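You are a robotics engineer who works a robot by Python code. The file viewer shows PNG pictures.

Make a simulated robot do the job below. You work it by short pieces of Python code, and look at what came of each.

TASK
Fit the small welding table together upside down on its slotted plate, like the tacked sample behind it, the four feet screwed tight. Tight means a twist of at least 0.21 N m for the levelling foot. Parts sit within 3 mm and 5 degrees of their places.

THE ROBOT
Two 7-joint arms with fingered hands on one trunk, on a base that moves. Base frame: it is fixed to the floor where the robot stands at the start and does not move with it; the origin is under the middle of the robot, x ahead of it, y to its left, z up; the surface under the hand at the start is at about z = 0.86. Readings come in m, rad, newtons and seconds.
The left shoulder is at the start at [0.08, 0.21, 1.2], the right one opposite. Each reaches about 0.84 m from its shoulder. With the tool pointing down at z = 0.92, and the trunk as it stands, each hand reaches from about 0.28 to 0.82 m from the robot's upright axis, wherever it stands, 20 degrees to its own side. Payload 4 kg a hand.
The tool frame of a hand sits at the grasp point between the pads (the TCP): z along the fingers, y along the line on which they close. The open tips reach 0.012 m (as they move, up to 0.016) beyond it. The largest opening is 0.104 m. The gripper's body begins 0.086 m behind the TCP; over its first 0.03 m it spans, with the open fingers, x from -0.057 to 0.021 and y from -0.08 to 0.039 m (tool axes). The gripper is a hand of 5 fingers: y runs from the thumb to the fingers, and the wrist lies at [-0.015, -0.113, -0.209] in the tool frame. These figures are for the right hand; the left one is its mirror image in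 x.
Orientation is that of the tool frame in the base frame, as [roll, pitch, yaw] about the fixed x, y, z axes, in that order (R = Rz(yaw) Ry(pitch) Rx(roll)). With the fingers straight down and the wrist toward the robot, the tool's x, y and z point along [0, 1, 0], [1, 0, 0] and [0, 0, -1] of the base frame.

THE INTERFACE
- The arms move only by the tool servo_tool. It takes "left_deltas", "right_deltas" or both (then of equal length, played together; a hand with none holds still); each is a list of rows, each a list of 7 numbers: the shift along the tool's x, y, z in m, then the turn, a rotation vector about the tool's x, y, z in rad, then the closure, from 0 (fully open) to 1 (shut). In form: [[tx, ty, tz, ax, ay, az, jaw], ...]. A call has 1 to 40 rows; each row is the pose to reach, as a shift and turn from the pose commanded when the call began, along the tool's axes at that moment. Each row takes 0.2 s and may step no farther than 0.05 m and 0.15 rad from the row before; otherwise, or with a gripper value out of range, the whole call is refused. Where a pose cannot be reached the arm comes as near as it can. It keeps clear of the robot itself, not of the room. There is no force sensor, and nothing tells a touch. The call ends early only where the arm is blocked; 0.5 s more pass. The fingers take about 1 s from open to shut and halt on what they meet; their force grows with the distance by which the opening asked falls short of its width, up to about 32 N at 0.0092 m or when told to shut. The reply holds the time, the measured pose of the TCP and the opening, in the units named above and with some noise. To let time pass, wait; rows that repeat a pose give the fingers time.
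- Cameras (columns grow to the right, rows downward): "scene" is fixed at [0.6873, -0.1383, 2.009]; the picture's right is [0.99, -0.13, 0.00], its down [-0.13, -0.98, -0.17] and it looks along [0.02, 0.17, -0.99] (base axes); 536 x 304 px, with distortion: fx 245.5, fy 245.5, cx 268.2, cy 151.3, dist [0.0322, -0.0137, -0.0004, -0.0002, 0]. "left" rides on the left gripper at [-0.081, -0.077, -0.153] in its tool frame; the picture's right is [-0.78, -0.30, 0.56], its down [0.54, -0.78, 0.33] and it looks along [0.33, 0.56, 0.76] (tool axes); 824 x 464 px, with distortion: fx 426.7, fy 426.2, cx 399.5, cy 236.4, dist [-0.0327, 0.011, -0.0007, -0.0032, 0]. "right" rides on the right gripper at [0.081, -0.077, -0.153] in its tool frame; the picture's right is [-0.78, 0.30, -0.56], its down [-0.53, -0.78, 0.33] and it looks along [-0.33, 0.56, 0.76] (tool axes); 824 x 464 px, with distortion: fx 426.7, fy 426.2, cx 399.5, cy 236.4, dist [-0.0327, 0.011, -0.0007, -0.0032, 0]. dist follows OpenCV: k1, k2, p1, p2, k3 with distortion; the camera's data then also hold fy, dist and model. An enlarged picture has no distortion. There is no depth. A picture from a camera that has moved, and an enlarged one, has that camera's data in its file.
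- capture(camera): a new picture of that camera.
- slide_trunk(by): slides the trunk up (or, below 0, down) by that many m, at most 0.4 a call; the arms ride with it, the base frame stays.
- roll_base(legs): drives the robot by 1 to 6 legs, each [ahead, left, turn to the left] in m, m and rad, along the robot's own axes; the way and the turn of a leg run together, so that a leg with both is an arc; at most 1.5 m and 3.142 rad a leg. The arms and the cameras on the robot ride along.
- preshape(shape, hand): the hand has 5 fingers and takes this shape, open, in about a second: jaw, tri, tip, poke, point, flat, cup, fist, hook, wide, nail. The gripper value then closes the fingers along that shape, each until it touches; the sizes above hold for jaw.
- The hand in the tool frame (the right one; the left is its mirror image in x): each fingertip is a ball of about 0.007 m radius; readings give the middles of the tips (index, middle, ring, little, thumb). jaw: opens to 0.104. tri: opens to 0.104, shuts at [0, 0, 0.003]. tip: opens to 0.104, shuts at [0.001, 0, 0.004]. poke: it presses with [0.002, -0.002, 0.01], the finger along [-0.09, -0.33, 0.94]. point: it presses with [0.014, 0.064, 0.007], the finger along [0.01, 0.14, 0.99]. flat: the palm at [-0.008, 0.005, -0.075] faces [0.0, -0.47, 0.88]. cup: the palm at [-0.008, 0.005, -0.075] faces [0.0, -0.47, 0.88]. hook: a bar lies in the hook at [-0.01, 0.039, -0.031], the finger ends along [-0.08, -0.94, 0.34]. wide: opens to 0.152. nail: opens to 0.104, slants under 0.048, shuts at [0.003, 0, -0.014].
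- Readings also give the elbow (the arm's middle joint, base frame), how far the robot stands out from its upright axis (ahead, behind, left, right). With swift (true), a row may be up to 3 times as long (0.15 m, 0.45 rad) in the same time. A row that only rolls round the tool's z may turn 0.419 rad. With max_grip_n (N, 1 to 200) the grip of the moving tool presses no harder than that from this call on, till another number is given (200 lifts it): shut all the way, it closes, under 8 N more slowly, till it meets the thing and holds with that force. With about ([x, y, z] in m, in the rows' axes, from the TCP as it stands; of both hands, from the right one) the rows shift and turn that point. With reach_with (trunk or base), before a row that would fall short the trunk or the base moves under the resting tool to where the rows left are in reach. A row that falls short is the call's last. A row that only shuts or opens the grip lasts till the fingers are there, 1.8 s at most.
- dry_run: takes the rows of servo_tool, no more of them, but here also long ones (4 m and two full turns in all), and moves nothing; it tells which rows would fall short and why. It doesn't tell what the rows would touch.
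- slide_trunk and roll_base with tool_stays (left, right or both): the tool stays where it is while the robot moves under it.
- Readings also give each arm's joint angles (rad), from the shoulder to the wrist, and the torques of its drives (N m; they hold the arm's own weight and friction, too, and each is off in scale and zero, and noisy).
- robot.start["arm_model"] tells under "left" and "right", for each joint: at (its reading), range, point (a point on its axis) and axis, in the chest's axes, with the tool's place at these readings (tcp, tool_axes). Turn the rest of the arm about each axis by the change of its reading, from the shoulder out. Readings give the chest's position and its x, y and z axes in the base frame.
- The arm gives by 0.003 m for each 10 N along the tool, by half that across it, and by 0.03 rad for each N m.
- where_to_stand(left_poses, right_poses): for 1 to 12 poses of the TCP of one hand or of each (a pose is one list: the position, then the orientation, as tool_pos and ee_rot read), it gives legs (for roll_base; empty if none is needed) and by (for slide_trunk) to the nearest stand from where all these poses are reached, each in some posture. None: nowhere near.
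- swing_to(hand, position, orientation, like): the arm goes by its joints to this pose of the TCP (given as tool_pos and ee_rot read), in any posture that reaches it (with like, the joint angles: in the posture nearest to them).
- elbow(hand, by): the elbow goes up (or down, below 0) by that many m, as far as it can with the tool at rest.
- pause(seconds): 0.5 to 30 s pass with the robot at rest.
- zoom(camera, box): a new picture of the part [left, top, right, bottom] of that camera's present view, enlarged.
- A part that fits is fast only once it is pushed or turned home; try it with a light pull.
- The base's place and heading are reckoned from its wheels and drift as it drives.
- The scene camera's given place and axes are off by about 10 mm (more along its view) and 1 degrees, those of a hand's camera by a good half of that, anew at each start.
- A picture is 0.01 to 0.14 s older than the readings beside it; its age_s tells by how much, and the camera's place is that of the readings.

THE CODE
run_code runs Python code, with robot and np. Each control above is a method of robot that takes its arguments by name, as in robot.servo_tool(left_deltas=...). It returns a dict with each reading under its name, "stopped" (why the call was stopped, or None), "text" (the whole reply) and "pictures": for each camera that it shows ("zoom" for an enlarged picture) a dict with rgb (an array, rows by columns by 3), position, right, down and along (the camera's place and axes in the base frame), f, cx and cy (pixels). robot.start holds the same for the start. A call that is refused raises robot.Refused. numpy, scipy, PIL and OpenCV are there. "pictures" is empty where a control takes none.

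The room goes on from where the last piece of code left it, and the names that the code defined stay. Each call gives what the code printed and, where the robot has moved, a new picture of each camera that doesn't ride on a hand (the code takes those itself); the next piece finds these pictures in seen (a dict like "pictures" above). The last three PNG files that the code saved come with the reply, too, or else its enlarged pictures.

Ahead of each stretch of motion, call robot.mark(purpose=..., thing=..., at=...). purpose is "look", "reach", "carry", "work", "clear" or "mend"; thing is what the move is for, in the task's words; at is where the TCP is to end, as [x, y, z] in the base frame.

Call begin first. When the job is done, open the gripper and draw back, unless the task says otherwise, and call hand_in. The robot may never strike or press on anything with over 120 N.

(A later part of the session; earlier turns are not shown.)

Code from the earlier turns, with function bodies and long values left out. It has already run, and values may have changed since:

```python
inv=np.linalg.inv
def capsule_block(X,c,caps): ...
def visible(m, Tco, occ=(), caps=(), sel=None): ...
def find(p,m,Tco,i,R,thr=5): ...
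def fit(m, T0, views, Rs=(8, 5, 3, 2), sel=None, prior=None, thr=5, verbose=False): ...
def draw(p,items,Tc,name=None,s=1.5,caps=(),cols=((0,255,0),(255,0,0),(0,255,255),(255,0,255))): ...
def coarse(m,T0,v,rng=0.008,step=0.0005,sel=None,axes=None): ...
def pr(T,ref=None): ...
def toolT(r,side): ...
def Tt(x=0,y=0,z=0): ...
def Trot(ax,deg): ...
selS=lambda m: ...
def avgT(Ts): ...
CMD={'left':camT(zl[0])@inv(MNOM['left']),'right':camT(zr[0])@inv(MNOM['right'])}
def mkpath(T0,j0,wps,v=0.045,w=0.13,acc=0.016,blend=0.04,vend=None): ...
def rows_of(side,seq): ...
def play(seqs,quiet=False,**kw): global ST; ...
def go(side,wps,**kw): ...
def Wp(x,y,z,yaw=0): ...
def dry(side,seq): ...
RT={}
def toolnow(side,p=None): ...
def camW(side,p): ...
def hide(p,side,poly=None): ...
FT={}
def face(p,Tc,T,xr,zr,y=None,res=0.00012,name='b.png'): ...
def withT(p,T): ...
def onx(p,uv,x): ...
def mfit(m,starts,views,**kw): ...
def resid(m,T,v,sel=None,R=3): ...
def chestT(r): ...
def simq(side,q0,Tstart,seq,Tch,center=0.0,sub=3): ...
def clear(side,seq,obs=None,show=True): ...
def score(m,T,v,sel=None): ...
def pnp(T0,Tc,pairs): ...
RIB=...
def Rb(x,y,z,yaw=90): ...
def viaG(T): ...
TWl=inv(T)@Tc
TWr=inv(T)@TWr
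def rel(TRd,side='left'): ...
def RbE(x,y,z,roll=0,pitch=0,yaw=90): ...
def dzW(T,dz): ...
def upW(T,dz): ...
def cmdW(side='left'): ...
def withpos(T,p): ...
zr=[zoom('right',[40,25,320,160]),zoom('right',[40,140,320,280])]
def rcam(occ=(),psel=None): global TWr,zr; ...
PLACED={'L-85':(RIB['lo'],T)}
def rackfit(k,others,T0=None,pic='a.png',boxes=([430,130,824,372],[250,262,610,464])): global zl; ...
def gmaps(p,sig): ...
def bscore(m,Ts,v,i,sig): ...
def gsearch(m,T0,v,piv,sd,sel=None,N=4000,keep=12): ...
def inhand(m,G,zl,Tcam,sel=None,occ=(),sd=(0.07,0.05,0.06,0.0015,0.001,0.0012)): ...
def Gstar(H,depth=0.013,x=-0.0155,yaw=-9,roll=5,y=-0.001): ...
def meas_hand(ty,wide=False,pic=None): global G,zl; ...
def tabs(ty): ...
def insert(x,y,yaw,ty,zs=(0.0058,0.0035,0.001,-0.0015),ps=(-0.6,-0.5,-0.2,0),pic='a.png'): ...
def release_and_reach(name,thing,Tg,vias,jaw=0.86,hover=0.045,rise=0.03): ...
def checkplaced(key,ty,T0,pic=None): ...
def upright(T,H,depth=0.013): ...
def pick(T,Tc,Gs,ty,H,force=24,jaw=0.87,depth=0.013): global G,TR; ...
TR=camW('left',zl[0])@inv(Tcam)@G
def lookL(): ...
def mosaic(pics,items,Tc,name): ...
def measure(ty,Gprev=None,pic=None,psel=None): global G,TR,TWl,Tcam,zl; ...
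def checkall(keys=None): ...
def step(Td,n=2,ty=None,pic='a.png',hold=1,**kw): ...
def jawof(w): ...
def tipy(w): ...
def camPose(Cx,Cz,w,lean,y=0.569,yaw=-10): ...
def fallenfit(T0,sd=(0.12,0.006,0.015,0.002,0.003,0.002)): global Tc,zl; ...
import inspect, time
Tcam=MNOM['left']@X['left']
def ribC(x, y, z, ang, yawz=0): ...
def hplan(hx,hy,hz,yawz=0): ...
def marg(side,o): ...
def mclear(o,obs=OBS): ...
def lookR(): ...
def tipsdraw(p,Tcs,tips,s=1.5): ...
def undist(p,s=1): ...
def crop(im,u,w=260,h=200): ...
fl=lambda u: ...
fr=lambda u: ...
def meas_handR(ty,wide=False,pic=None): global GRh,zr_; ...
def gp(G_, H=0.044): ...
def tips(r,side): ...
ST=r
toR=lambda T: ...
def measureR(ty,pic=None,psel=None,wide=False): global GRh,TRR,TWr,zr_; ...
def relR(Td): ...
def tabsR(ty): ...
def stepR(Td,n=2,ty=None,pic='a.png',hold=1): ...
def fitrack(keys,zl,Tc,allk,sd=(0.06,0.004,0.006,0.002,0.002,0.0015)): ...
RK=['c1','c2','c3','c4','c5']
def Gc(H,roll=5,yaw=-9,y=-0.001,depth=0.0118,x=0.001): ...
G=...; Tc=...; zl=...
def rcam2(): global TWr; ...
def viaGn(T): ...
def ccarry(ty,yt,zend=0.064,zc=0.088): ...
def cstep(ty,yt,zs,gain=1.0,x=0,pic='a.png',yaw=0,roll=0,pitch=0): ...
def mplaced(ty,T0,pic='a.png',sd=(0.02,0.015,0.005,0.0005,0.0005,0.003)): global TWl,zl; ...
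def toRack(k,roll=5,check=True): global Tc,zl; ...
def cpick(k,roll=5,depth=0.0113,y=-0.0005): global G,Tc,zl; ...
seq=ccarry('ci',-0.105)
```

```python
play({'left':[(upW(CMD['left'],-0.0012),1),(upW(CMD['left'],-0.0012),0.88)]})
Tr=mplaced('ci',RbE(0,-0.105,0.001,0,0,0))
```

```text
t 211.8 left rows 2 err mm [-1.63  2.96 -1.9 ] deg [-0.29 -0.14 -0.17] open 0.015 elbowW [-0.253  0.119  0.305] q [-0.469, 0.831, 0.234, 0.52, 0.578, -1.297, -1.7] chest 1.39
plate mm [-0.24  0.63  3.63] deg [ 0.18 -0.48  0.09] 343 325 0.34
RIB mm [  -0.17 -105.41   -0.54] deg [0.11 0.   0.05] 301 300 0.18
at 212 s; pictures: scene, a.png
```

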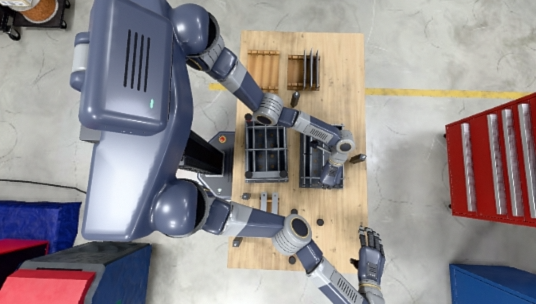

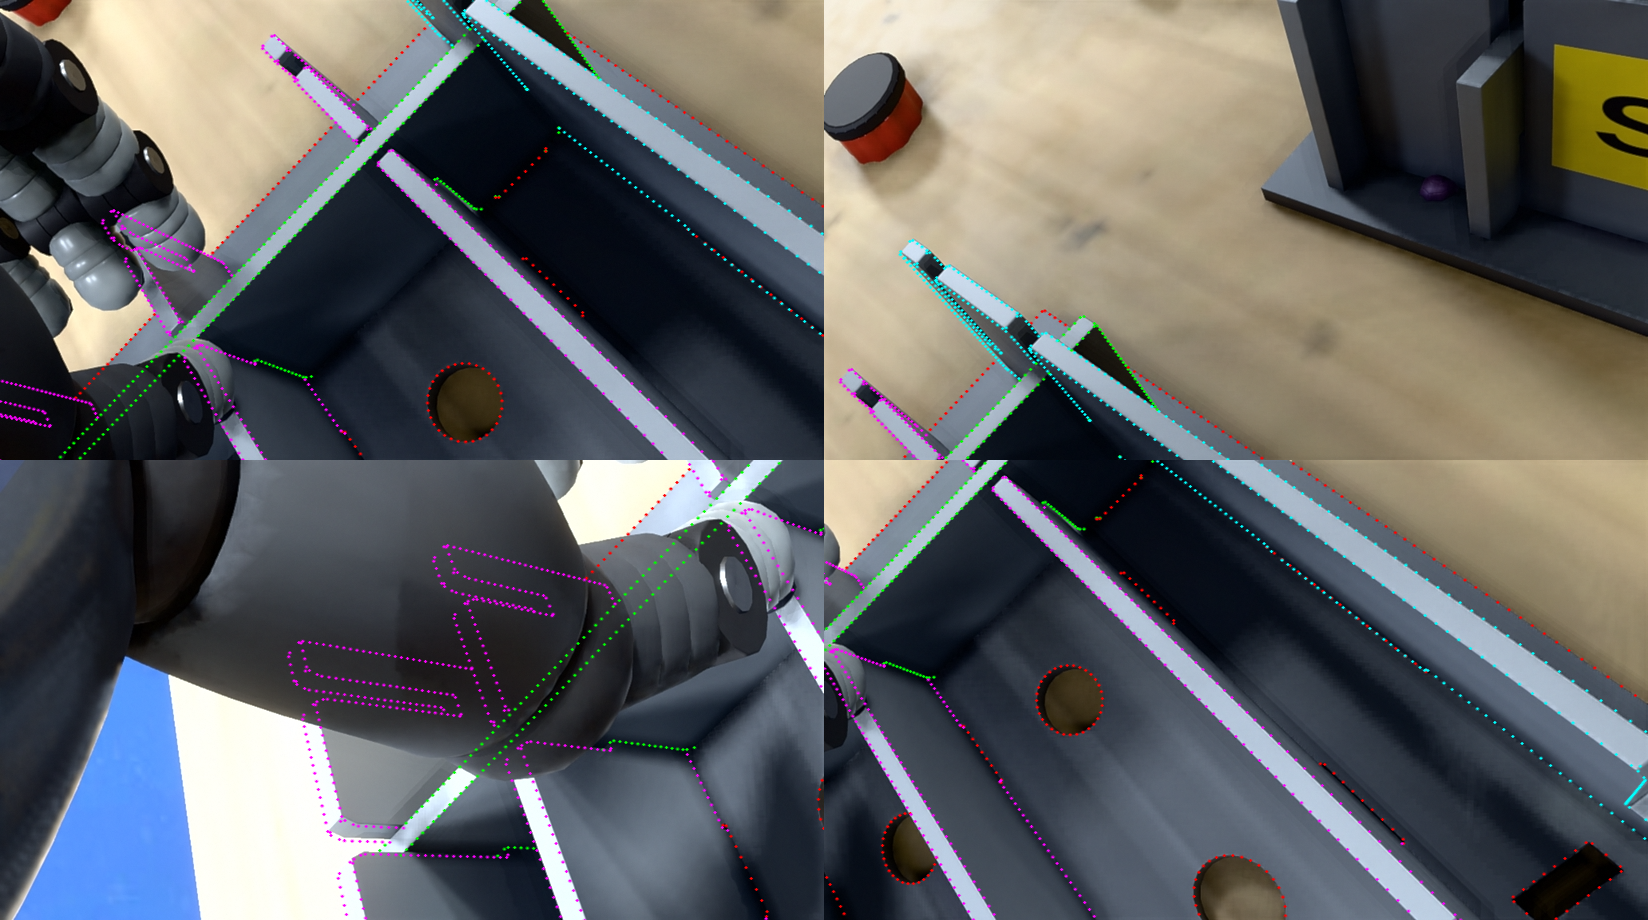

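```python
PLACED['C-105']=(RIB['ci'],RbE(-0.0002,-0.1052,0,0,0,0)); RK.remove('c1'); FT['c3']=Tt(-0.0005,0.001,0.0015)@RT['c3'][1]
toRack('c4',roll=5)
fitrack(['c3','c5'],zl,Tc,RK); mosaic(zl,[(RIB[RT[j][0]],FT[j]) for j in ['c4','c3','c5']],Tc,'a.png')
```

```text
rows 20 min clear 0.103 at 16 min margin 0.36 end q [ 0.14  0.27  0.73  1.46  0.46 -1.3  -1.11] elbow [-0.369  0.208  0.231]
(np.float64(0.36), 9, 5, np.float64(0.71))
leg 0.092 z [0.06  0.077 0.086 0.089 0.091 0.094 0.097 0.099 0.102 0.104 0.105 0.104 0.103 0.103 0.102 0.101 0.101 0.099 0.087 0.08 ]
t 216.7 left rows 20 err mm [ 1.19 -1.63 -0.05] deg [ 0.21 -0.33  0.01] open 0.0138 elbowW [-0.37  0.21  0.23] q [0.141, 0.267, 0.738, 1.477, 0.461, -1.307, -1.107] chest 1.3897
c4 mm [-57.52 409.33   9.5 ] deg [ 0.28 -0.23 89.97] 593 580 0.19 top [-57.2 409.1  65.5]
c3 mm [-87.64 409.34   9.21] deg [ 0.5  -0.3  89.99] 597 570 0.22 top [-87.2 409.1  53.2]
c5 mm [-27.52 409.3    9.32] deg [ 0.35 -0.39 90.11] 331 315 0.29 top [-27.3 409.   53.3]
at 217 s; pictures: scene, a.png
```

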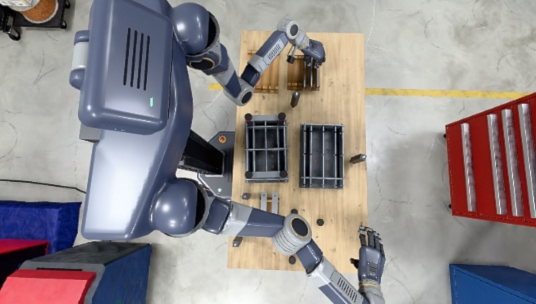

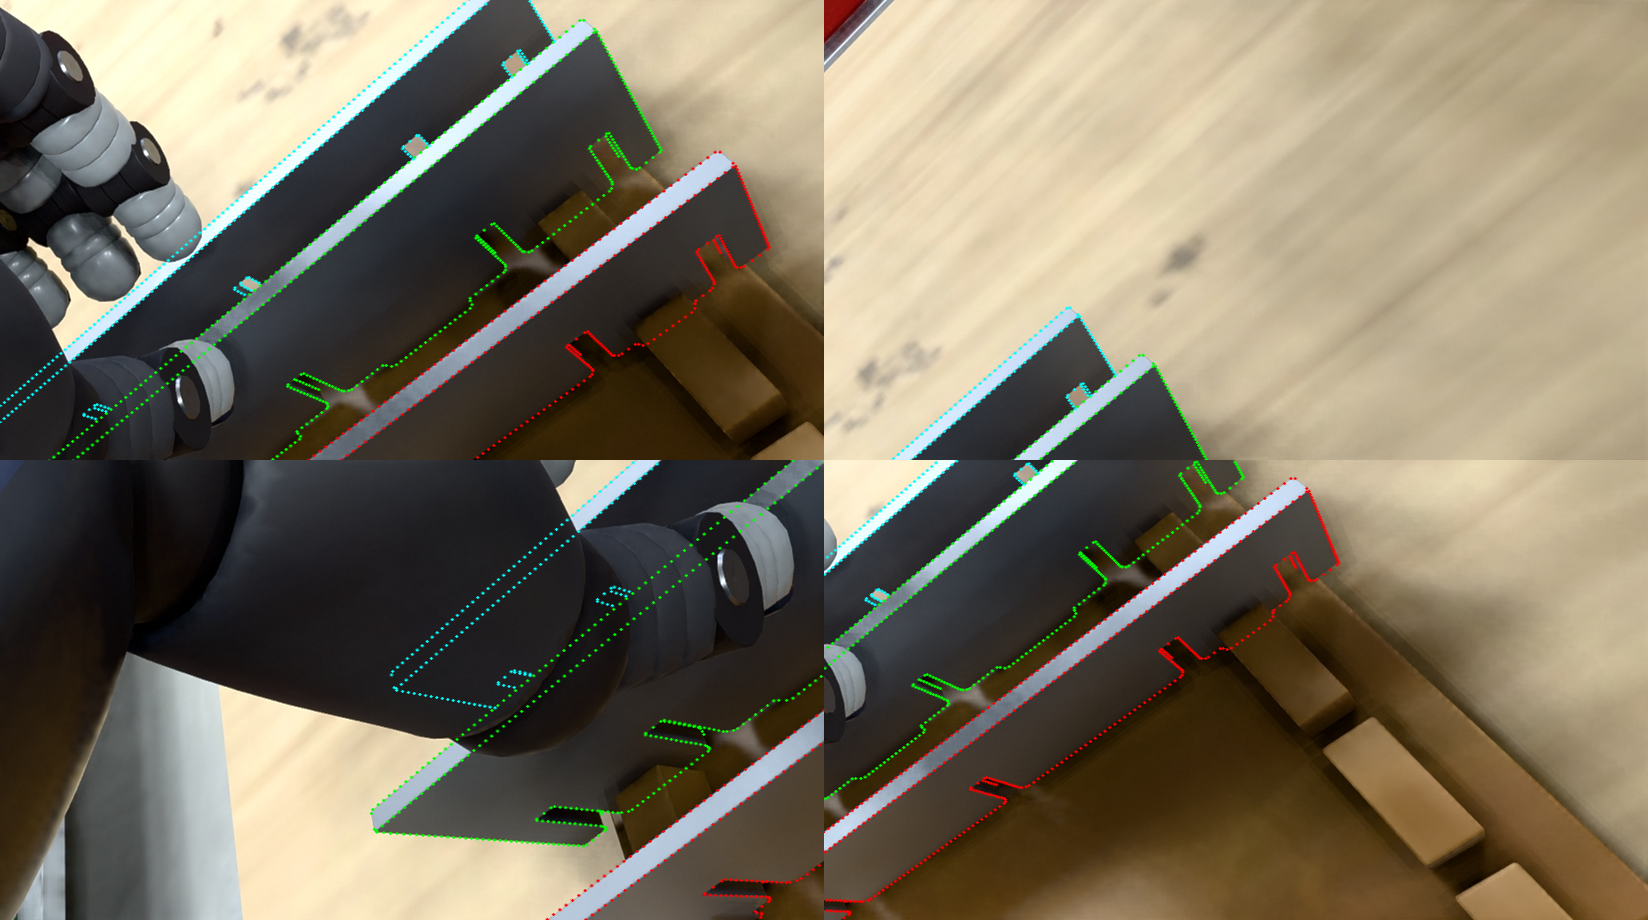

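```python
src=inspect.getsource(cpick).replace('y=-0.0005):','y=-0.0005,F=17):').replace('max_grip_n=17','max_grip_n=F'); exec(src)
cpick('c4',roll=5,depth=0.0108,F=15)
seq=ccarry('co',-0.135,zend=0.066); dry('left',seq)
```

```text
step [-1.7 -2.1 23.2]
c4 mm [-58.42 409.49   9.5 ] deg [ 0.23 -0.3  89.78] 492 483 0.19 top [-58.2 409.2  65.5]
mm [ 1.98 -4.9  47.4 ] deg [-175.     -0.     -9.12] notch x 2.6 y -1.1 depth 11.4
in hand mm [ 2.34 -5.   48.37] deg [-175.4    -0.04   -9.07] 622 610 0.23
notch x 2.9 y -1.4 depth 10.5 [[-5.9, 4.8, 4.5], [10.9, 4.9, 3.6], [27.2, 3.1, 1.1], [42.0, 5.7, -11.8], [0.6, -9.9, 4.4]]
in hand mm [ 2.8 -3.8 48.3] deg [-176.78    0.03   -8.99] 722 693 0.29
notch x 3.2 y -1.3 depth 10.6 [[-4.7, 4.9, 5.0], [11.4, 5.4, 1.9], [28.7, 1.8, 0.6], [42.0, 3.3, -11.5], [0.4, -9.0, 4.6]]
rows 24 min clear 0.102 at 0 min margin 0.22 end q [-0.55  0.88  0.25  0.64  0.5  -1.37 -1.44] elbow [-0.251  0.096  0.317]
(np.float64(0.22), 12, 5, np.float64(0.6))
leg 0.085 z [0.044 0.058 0.076 0.085 0.086 0.088 0.089 0.089 0.089 0.089 0.088 0.088 0.088 0.087 0.087 0.086 0.086 0.085 0.085 0.084 0.082 0.076 0.067 0.062]
x [-0.056 -0.056 -0.055 -0.045 -0.03  -0.016 -0.002  0.005  0.006  0.006  0.007  0.007  0.008  0.007  0.006  0.005  0.004  0.003  0.002  0.001  0.    -0.
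  0.     0.   ]
every row is in reach
left fingertips at the last pose, as now bent (base frame): [[0.906, -0.159, 0.977], [0.921, -0.164, 0.98], [0.938, -0.166, 0.981], [0.951, -0.172, 0.994], [0.915, -0.147, 0.977]]
at 220 s; pictures: scene, a.png
```

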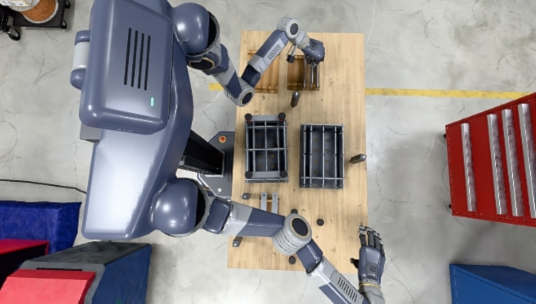

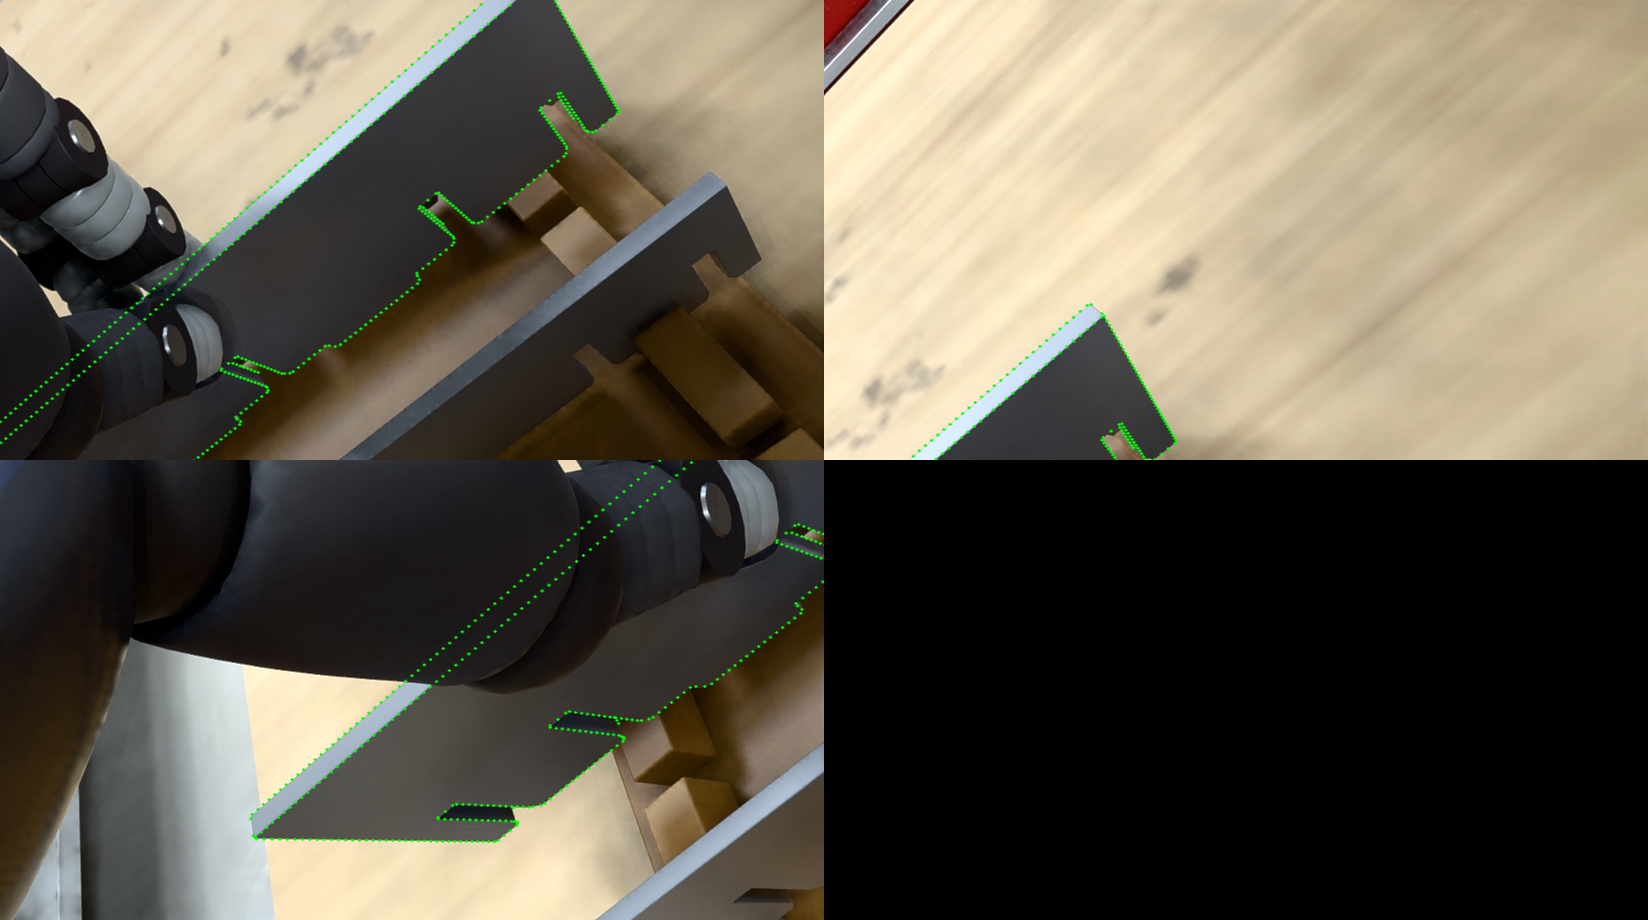

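```python
play({'left':seq})
measure('co',pic='a.png'); tabs('co'); print(gp(G,0.056))
```

```text
t 225.5 left rows 24 err mm [-0.65  3.73 -1.19] deg [0.06 0.62 0.05] open 0.0 elbowW [-0.255  0.096  0.315] q [-0.552, 0.864, 0.227, 0.679, 0.517, -1.367, -1.424] chest 1.3899
in hand mm [-0.18 -3.93 54.07] deg [-176.73   -3.08   -7.18] 575 560 0.24
plate mm [1.34 0.68 1.92] deg [ 0.39 -0.32  0.04] 358 353 0.24 [0.91 0.53 0.2  0.02 0.02 0.13]
RIB mm [  -2.49 -137.07   60.13] deg [-0.31  2.56 -2.12]
tabs [(-42.62, -135.61, 57.52), (37.25, -138.57, 53.95)]
notch x 2.9 y -1.4 depth 4.8
at 225 s; pictures: scene, a.png
```

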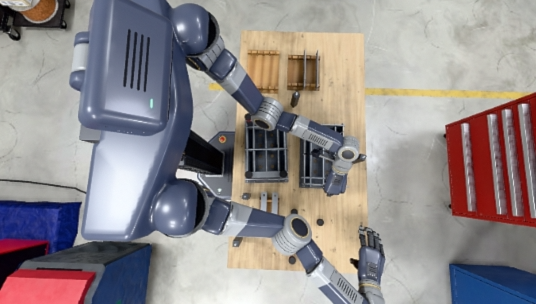

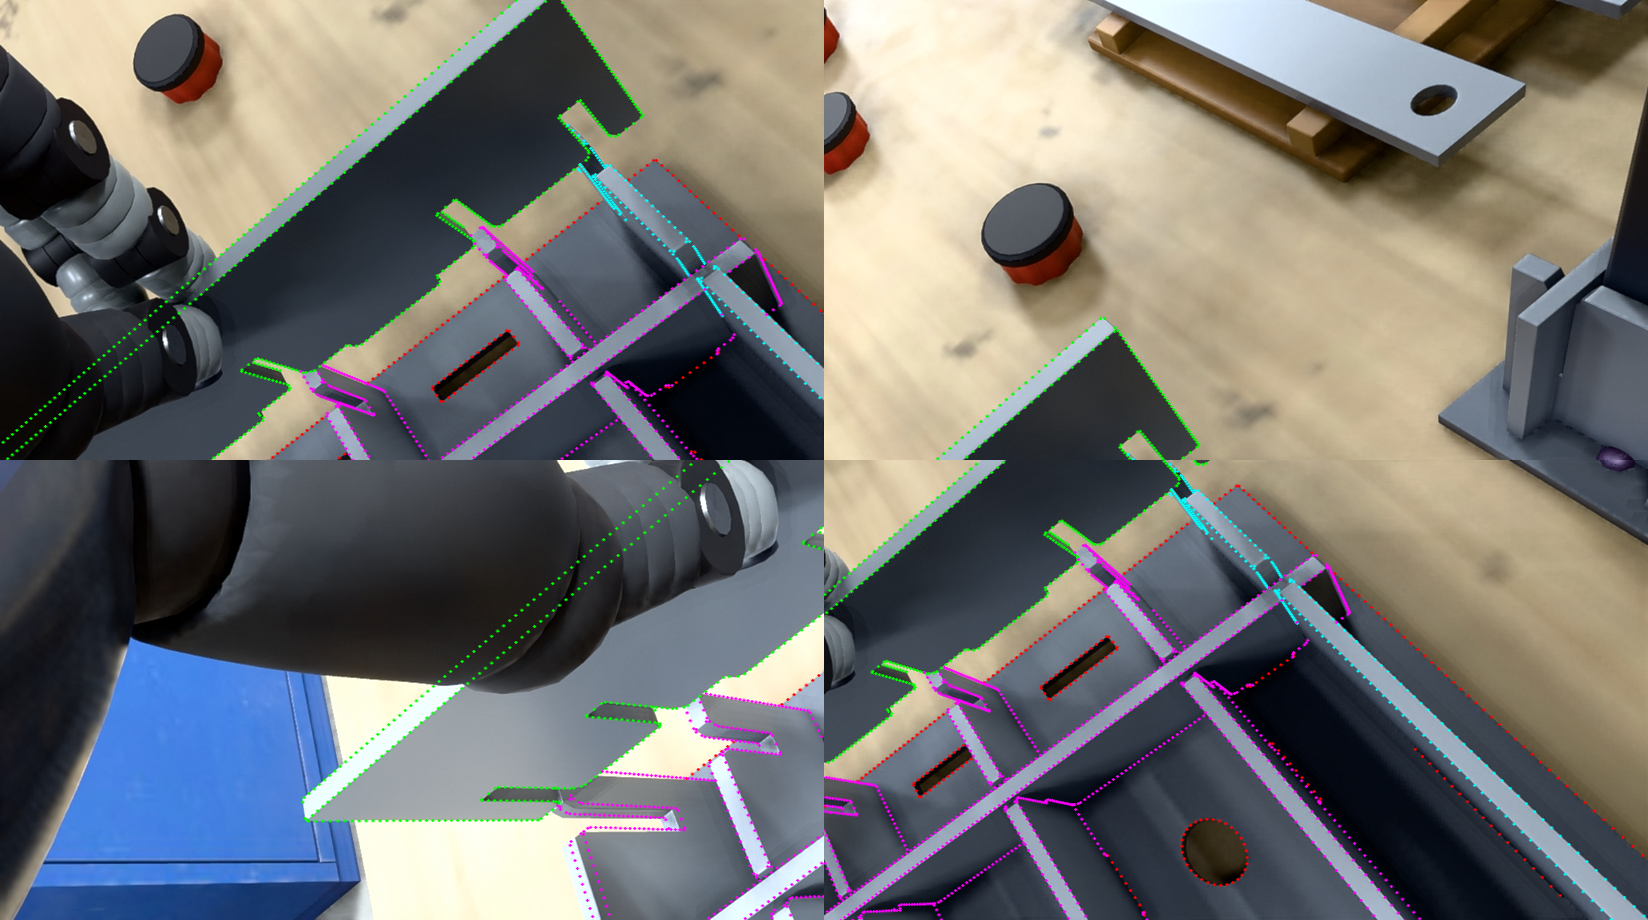

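```python
cstep('co',-0.135,[0.060,0.052,0.043,0.037],gain=1.0); print(gp(G,0.056))
```

```text
t 226.7 err mm [-0.46  1.11 -0.08] deg [-0.19  0.16  0.09] [[-6.8, 4.4, 5.7], [10.6, 5.4, 2.8], [27.4, 0.2, -1.2], [42.0, 3.3, -11.5], [0.4, -9.0, 4.6]]
in hand mm [-0.65 -4.96 54.55] deg [-175.61   -3.65   -3.52] 455 442 0.25
plate mm [-0.53  0.14  2.85] deg [ 0.47 -0.33 -0.04] 234 231 0.33 [1.29 1.03 0.29 0.03 0.02 0.16]
RIB mm [  -0.37 -132.81   35.14] deg [ 0.92  0.87 -3.65]
tabs [(-40.34, -130.19, 31.36), (39.49, -135.28, 30.14)]
notch x 2.9 y -1.2 depth 4.2
at 227 s; pictures: scene, a.png
```

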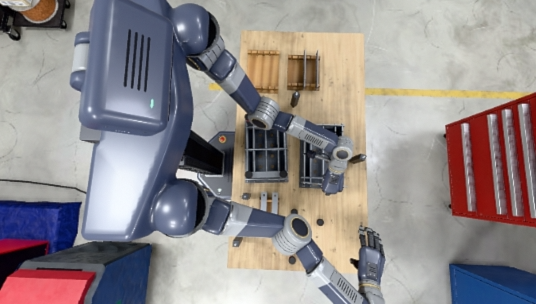

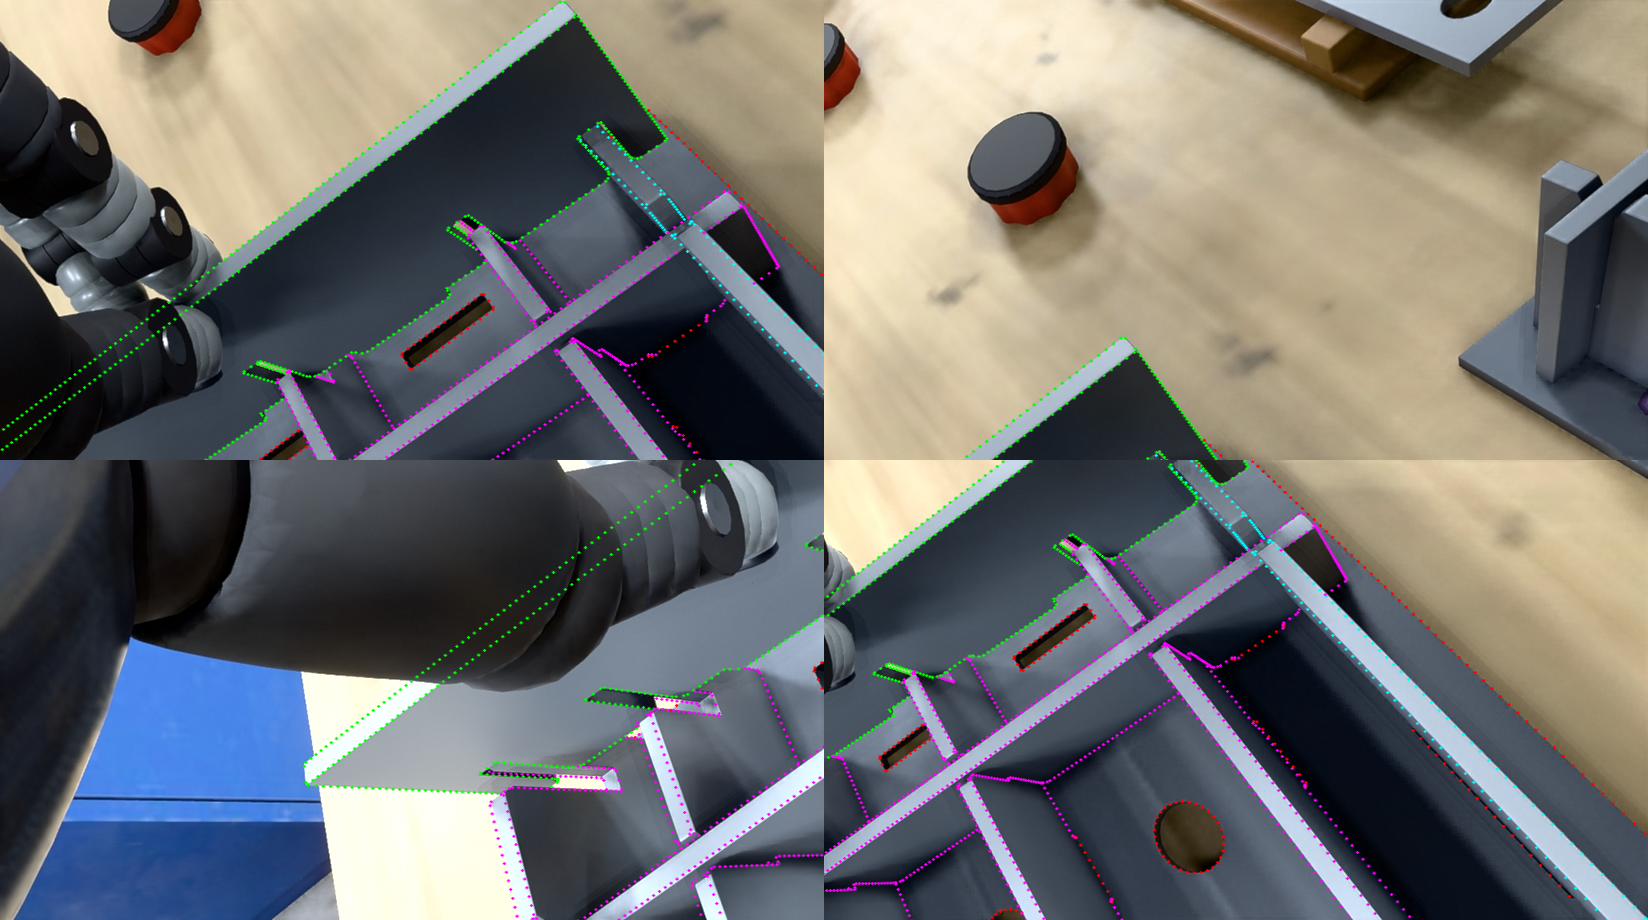

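```python
cstep('co',-0.135,[0.0365,0.036],gain=0.95); print(gp(G,0.056))
```

```text
t 228.2 err mm [-0.43 -0.11  0.18] deg [-0.09  0.17 -0.17] [[-6.8, 4.4, 5.7], [10.6, 5.4, 2.8], [27.0, 2.1, -0.5], [42.0, 3.3, -11.5], [0.4, -9.0, 4.6]]
in hand mm [-1.69 -4.96 54.49] deg [-175.35   -5.08   -0.52] 389 379 0.25
plate mm [-1.3   1.15  3.45] deg [ 0.6  -0.38  0.05] 234 232 0.45 [1.91 1.94 0.58 0.06 0.03 0.25]
RIB mm [  -0.66 -133.82   35.61] deg [ 0.49  1.27 -3.15]
tabs [(-40.69, -131.58, 32.09), (39.17, -135.97, 30.32)]
notch x 2.9 y -0.8 depth 4.1
at 228 s; pictures: scene, a.png
```

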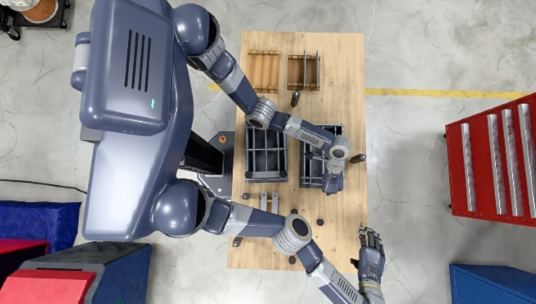

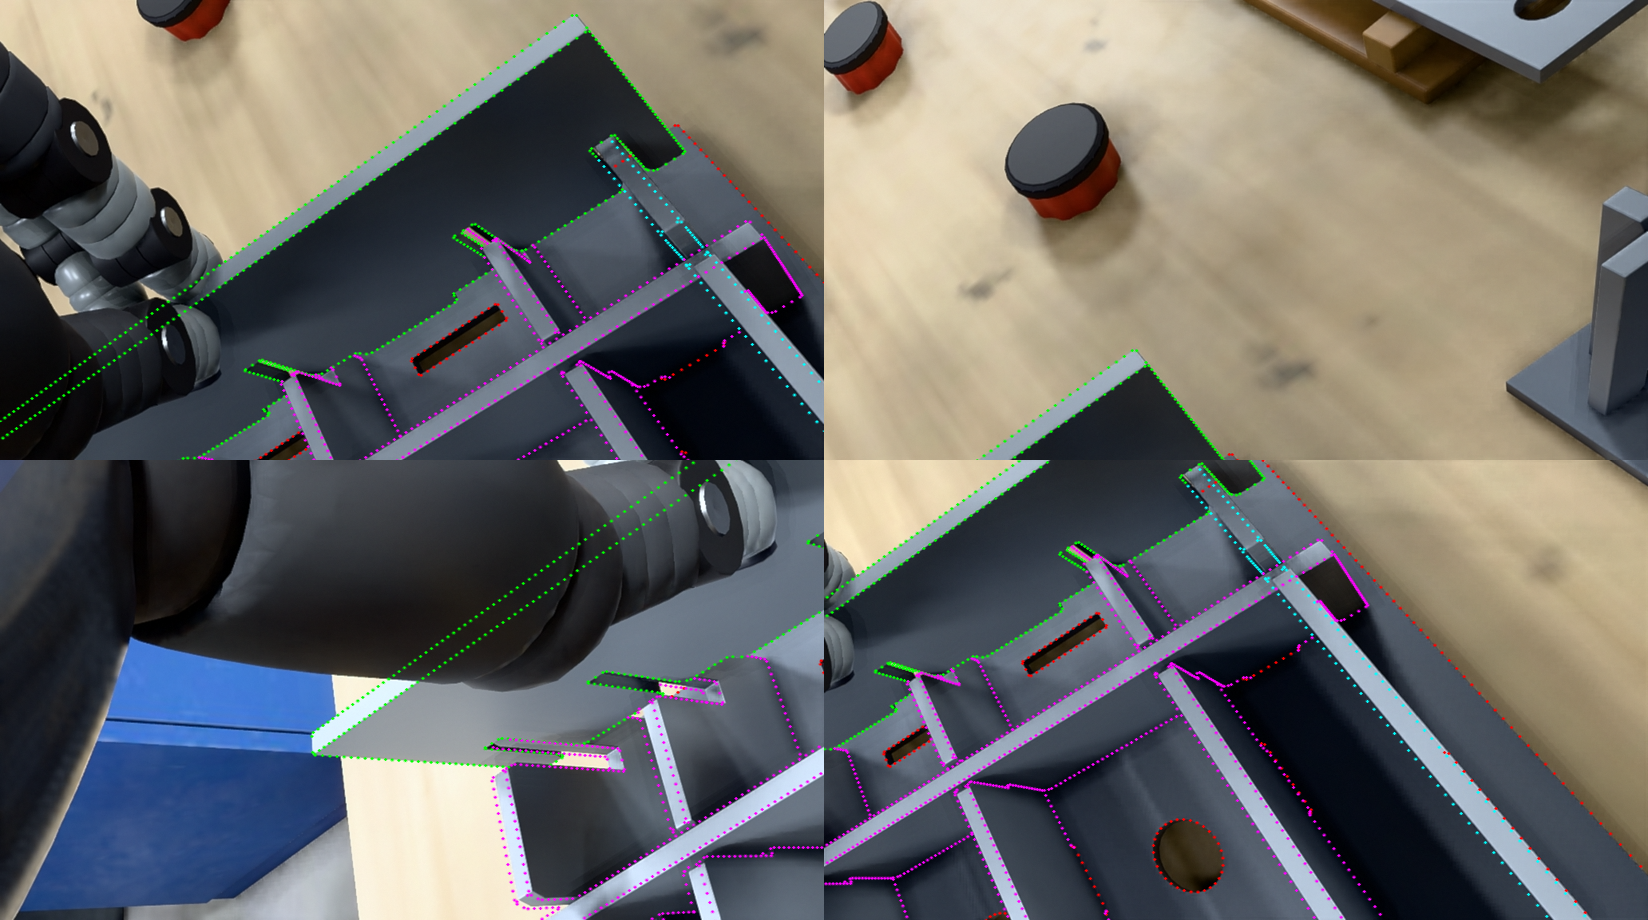

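```python
robot.mark(purpose='mend',thing='outer cross rib (slipped in the pinch, grip deeper)',at=[float(a) for a in CMD['left'][:3,3]-[0,0,0.008]])
Tq=rel(RbE(-0.0003,-0.1338,0.034,0,0,-3.15))@G@inv(Gc(0.056,roll=4.6,yaw=-4,y=-0.0008,depth=0.0041,x=0.002))
print(pr(Tq,CMD['left']))
play({'left':[(Tq,1),(Tq,0.87)]})
Tr=mplaced('co',RbE(-0.0003,-0.1338,0.0335,0,0,-3.1),sd=(0.04,0.015,0.02,0.0005,0.001,0.002))
rcam(list(PLACED.values())+[(RIB['co'],Tr)])
T2,info=fit(RIB['co'],Tr,[dict(pics=zr,T=TWr,occ=list(PLACED.values()))],Rs=(6,4,3,2,2)); print('right cam',pr(T2),info)
draw(zr[1],[(RIB['co'],T2)]+list(PLACED.values()),TWr,'b.png')
```

```text
mm [ 0.18 -0.59  1.33] deg [-0.71 -3.77  3.59]
t 229.5 left rows 2 err mm [-0.79 -0.94 -0.39] deg [ 0.35 -0.05 -0.14] open 0.013 elbowW [-0.258  0.102  0.311] q [-0.543, 0.843, 0.236, 0.628, 0.529, -1.304, -1.443] chest 1.3906
plate mm [-0.38  0.4   2.54] deg [ 0.55 -0.21 -0.15] 241 234 0.36
RIB mm [   0.01 -133.67   33.73] deg [-0.15  0.06 -3.35] 475 456 0.23
plate by right mm [-0.91  0.1   0.49] deg [-0.01 -0.02  0.02] 573 518 0.22
right cam mm [  -0.08 -133.31   33.72] deg [ 0.25  0.03 -3.3 ] {'n': 608, 'inl': 578, 'sg': np.float64(0.29), 'sd': array([0.38, 0.54, 0.52, 0.01, 0.03, 0.04])}
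at 230 s; pictures: scene, a.png, b.png
```

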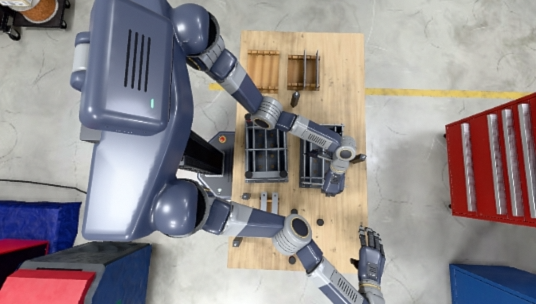

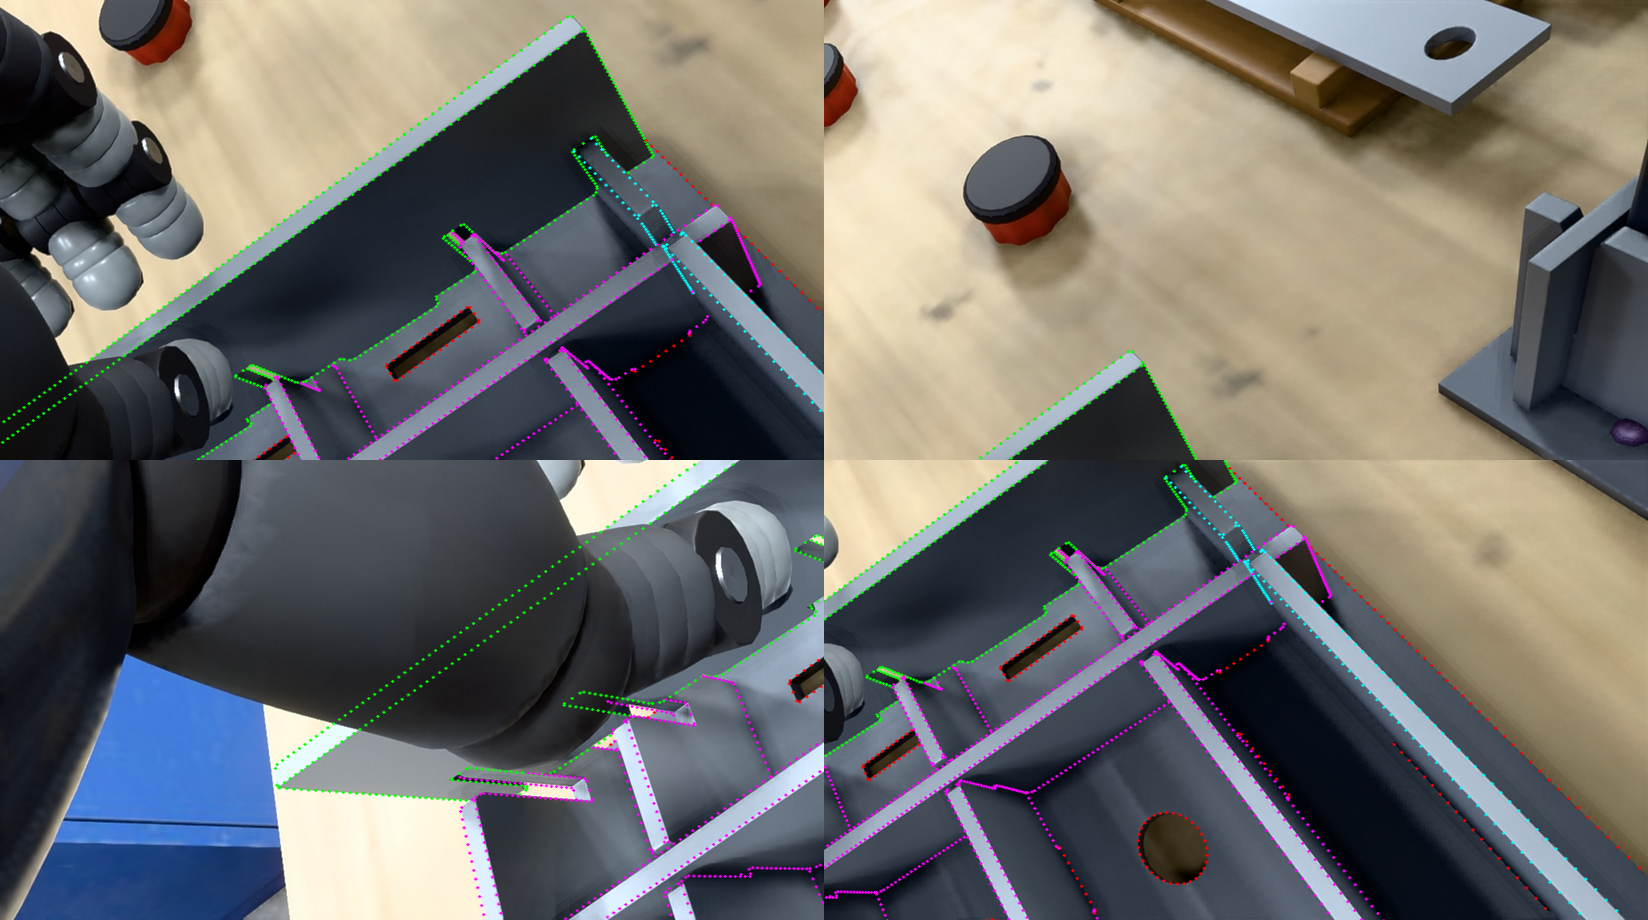

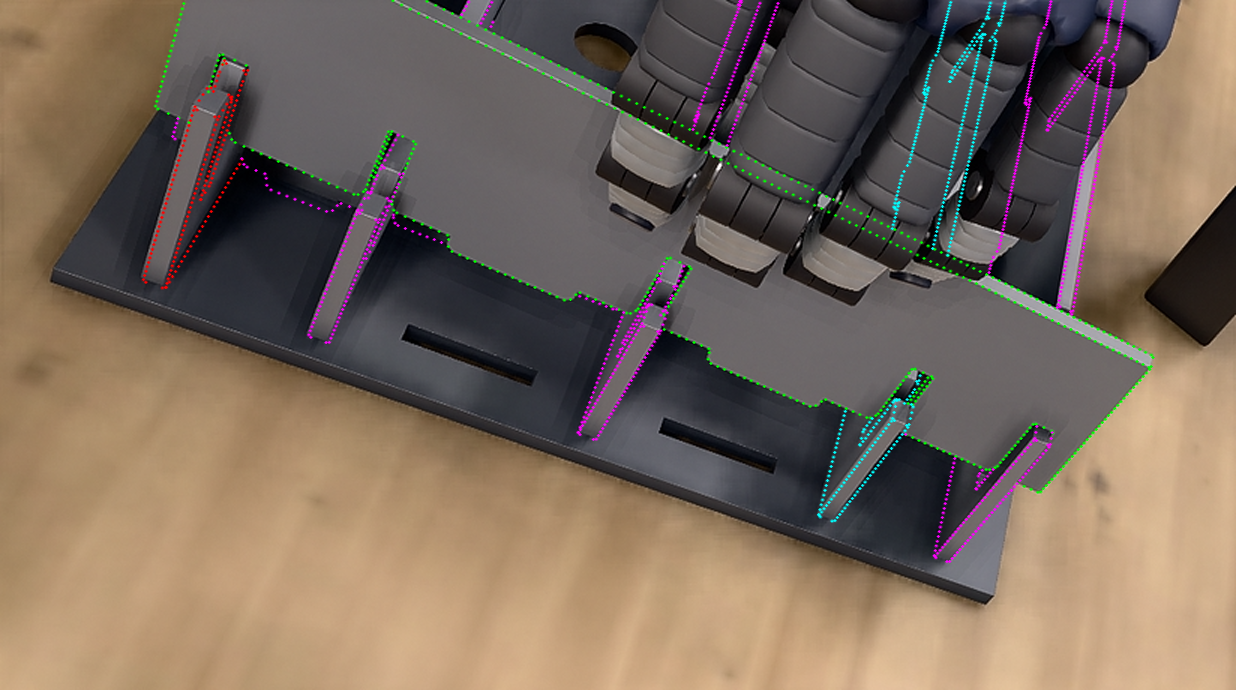

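```python
Gs=Gc(0.056,roll=5,yaw=-10,depth=0.0118,x=0.001,y=-0.001)
Gnow=Tcam@inv(TWl)@Tr; Tg=CMD['left']@Gnow@inv(Gs); print(pr(Tg,CMD['left']))
play({'left':go('left',[(Tg,0.87)],v=0.008,acc=0.008,w=0.06)+[(Tg,1)]},max_grip_n=17)
G=Gs.copy(); measure('co',pic='a.png'); print(gp(G,0.056),tips(ST,'left'))
```

```text
mm [ 2.1  -0.61  7.74] deg [-1.06  0.25  6.26]
t 232.2 left rows 4 err mm [-2.09  0.84 -0.44] deg [ 0.15 -0.38  0.02] open 0.0005 elbowW [-0.242  0.1    0.323] q [-0.51, 0.913, 0.23, 0.469, 0.562, -1.306, -1.597] chest 1.3906
in hand mm [ 1.32 -4.85 46.49] deg [-172.55    0.46  -11.58] 485 451 0.34
plate mm [-0.78 -0.01  2.35] deg [ 0.41 -0.18  0.02] 263 246 0.4 [1.35 1.1  0.44 0.04 0.03 0.17]
RIB mm [  -0.3  -134.57   33.95] deg [ 2.25  0.01 -1.8 ]
notch x 2.1 y 0.8 depth 12.1 [[-6.1, 9.1, 3.5], [11.5, 5.6, 4.0], [28.0, 3.2, 0.2], [42.4, 3.7, -11.2], [-0.9, -6.0, 1.8]]
at 232 s; pictures: scene, a.png
```

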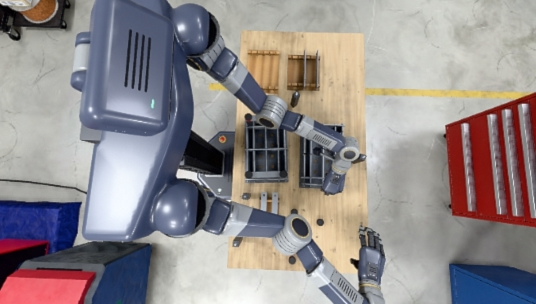

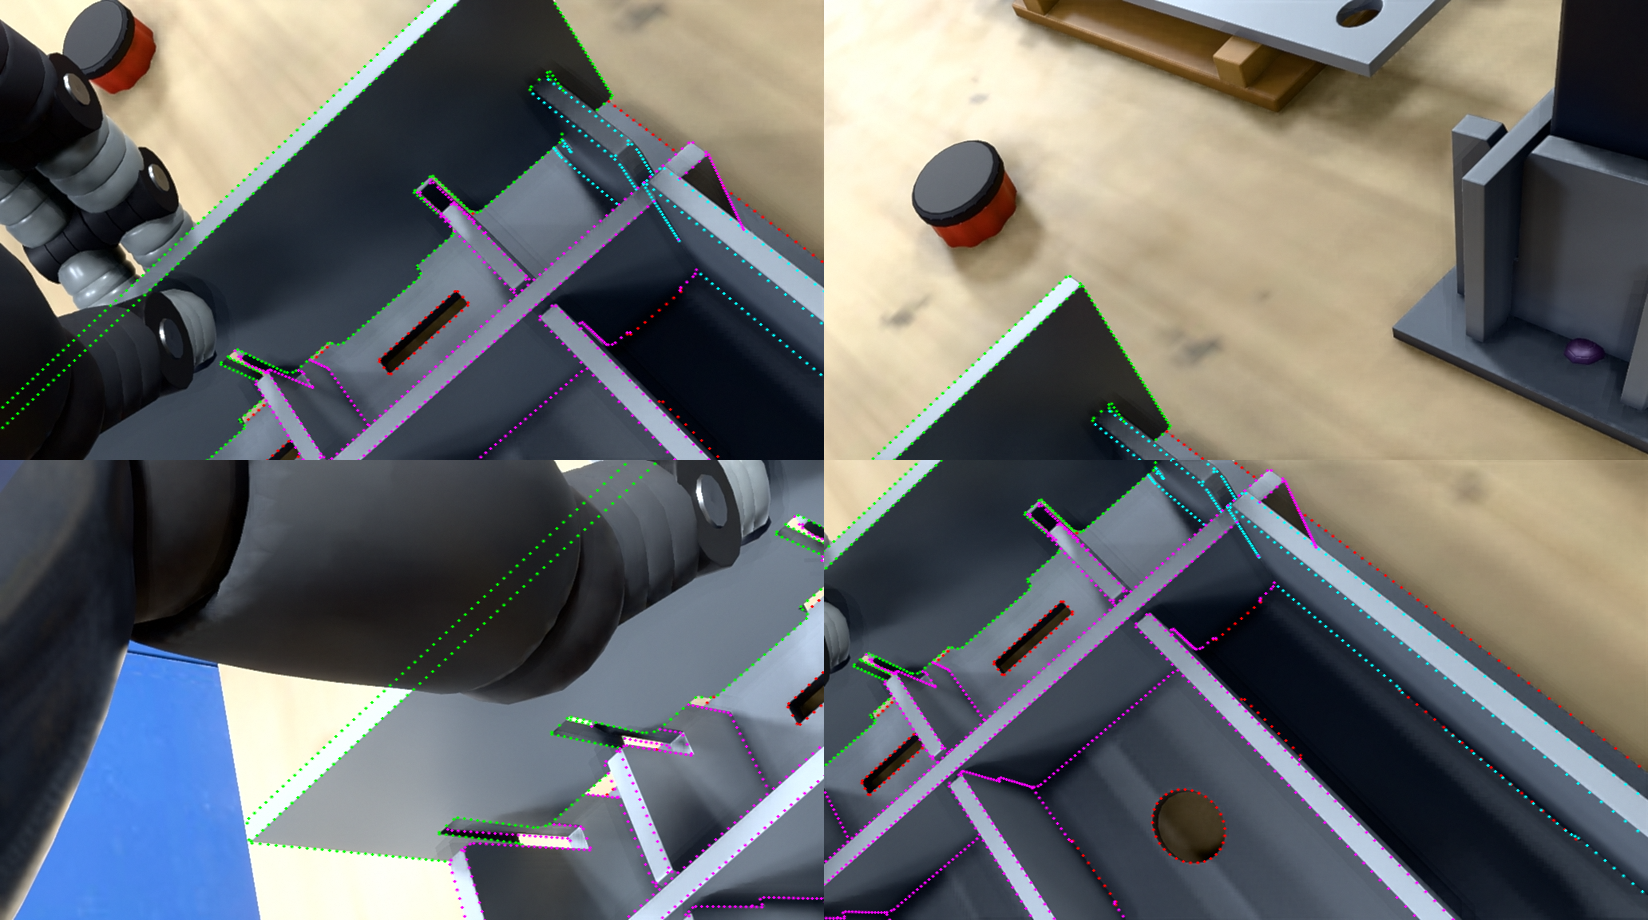

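```python
def rfit(ty,T0,pic=None):
    rcam(list(PLACED.values())+[(RIB[ty],T0)])
    T2,info=fit(RIB[ty],T0,[dict(pics=zr,T=TWr,occ=list(PLACED.values()))],Rs=(6,4,3,2,2)); print('right cam',pr(T2),info['n'],info['inl'],info['sg'])
    if pic: draw(zr[1],[(RIB[ty],T2)]+list(PLACED.values()),TWr,pic)
    return T2
TR=rfit('co',TR)
cstep('co',-0.135,[0.036,0.0362],gain=0.85); T2=rfit('co',TR); print(gp(G,0.056))
```

```text
plate by right mm [-0.18  0.12 -0.08] deg [ 0.   -0.01 -0.  ] 569 528 0.19
right cam mm [  -0.39 -134.06   33.8 ] deg [ 2.86  0.01 -1.75] 653 609 0.29
t 233.0 err mm [-2.47  1.23  1.21] deg [-0.1  -0.44  0.2 ] [[-6.1, 9.1, 3.5], [11.0, 4.9, 3.8], [27.2, 2.2, -0.2], [42.4, 3.7, -11.2], [-0.9, -6.0, 1.8]]
in hand mm [ 1.76 -4.94 46.77] deg [-172.72    1.52  -13.8 ] 511 473 0.32
plate mm [-0.35 -0.25  2.37] deg [ 0.33 -0.25 -0.09] 358 339 0.3 [0.68 0.5  0.25 0.03 0.02 0.1 ]
RIB mm [   0.21 -136.33   35.56] deg [-0.34 -0.71  1.85]
tabs [(-39.71, -137.65, 30.66), (40.24, -135.06, 31.65)]
plate by right mm [ 0.33 -0.26  0.05] deg [-0.02 -0.01 -0.01] 599 535 0.21
right cam mm [   0.16 -135.66   35.61] deg [ 0.22 -0.58  1.9 ] 668 616 0.31
notch x 2.0 y 0.8 depth 11.9
at 233 s; pictures: scene, a.png
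```

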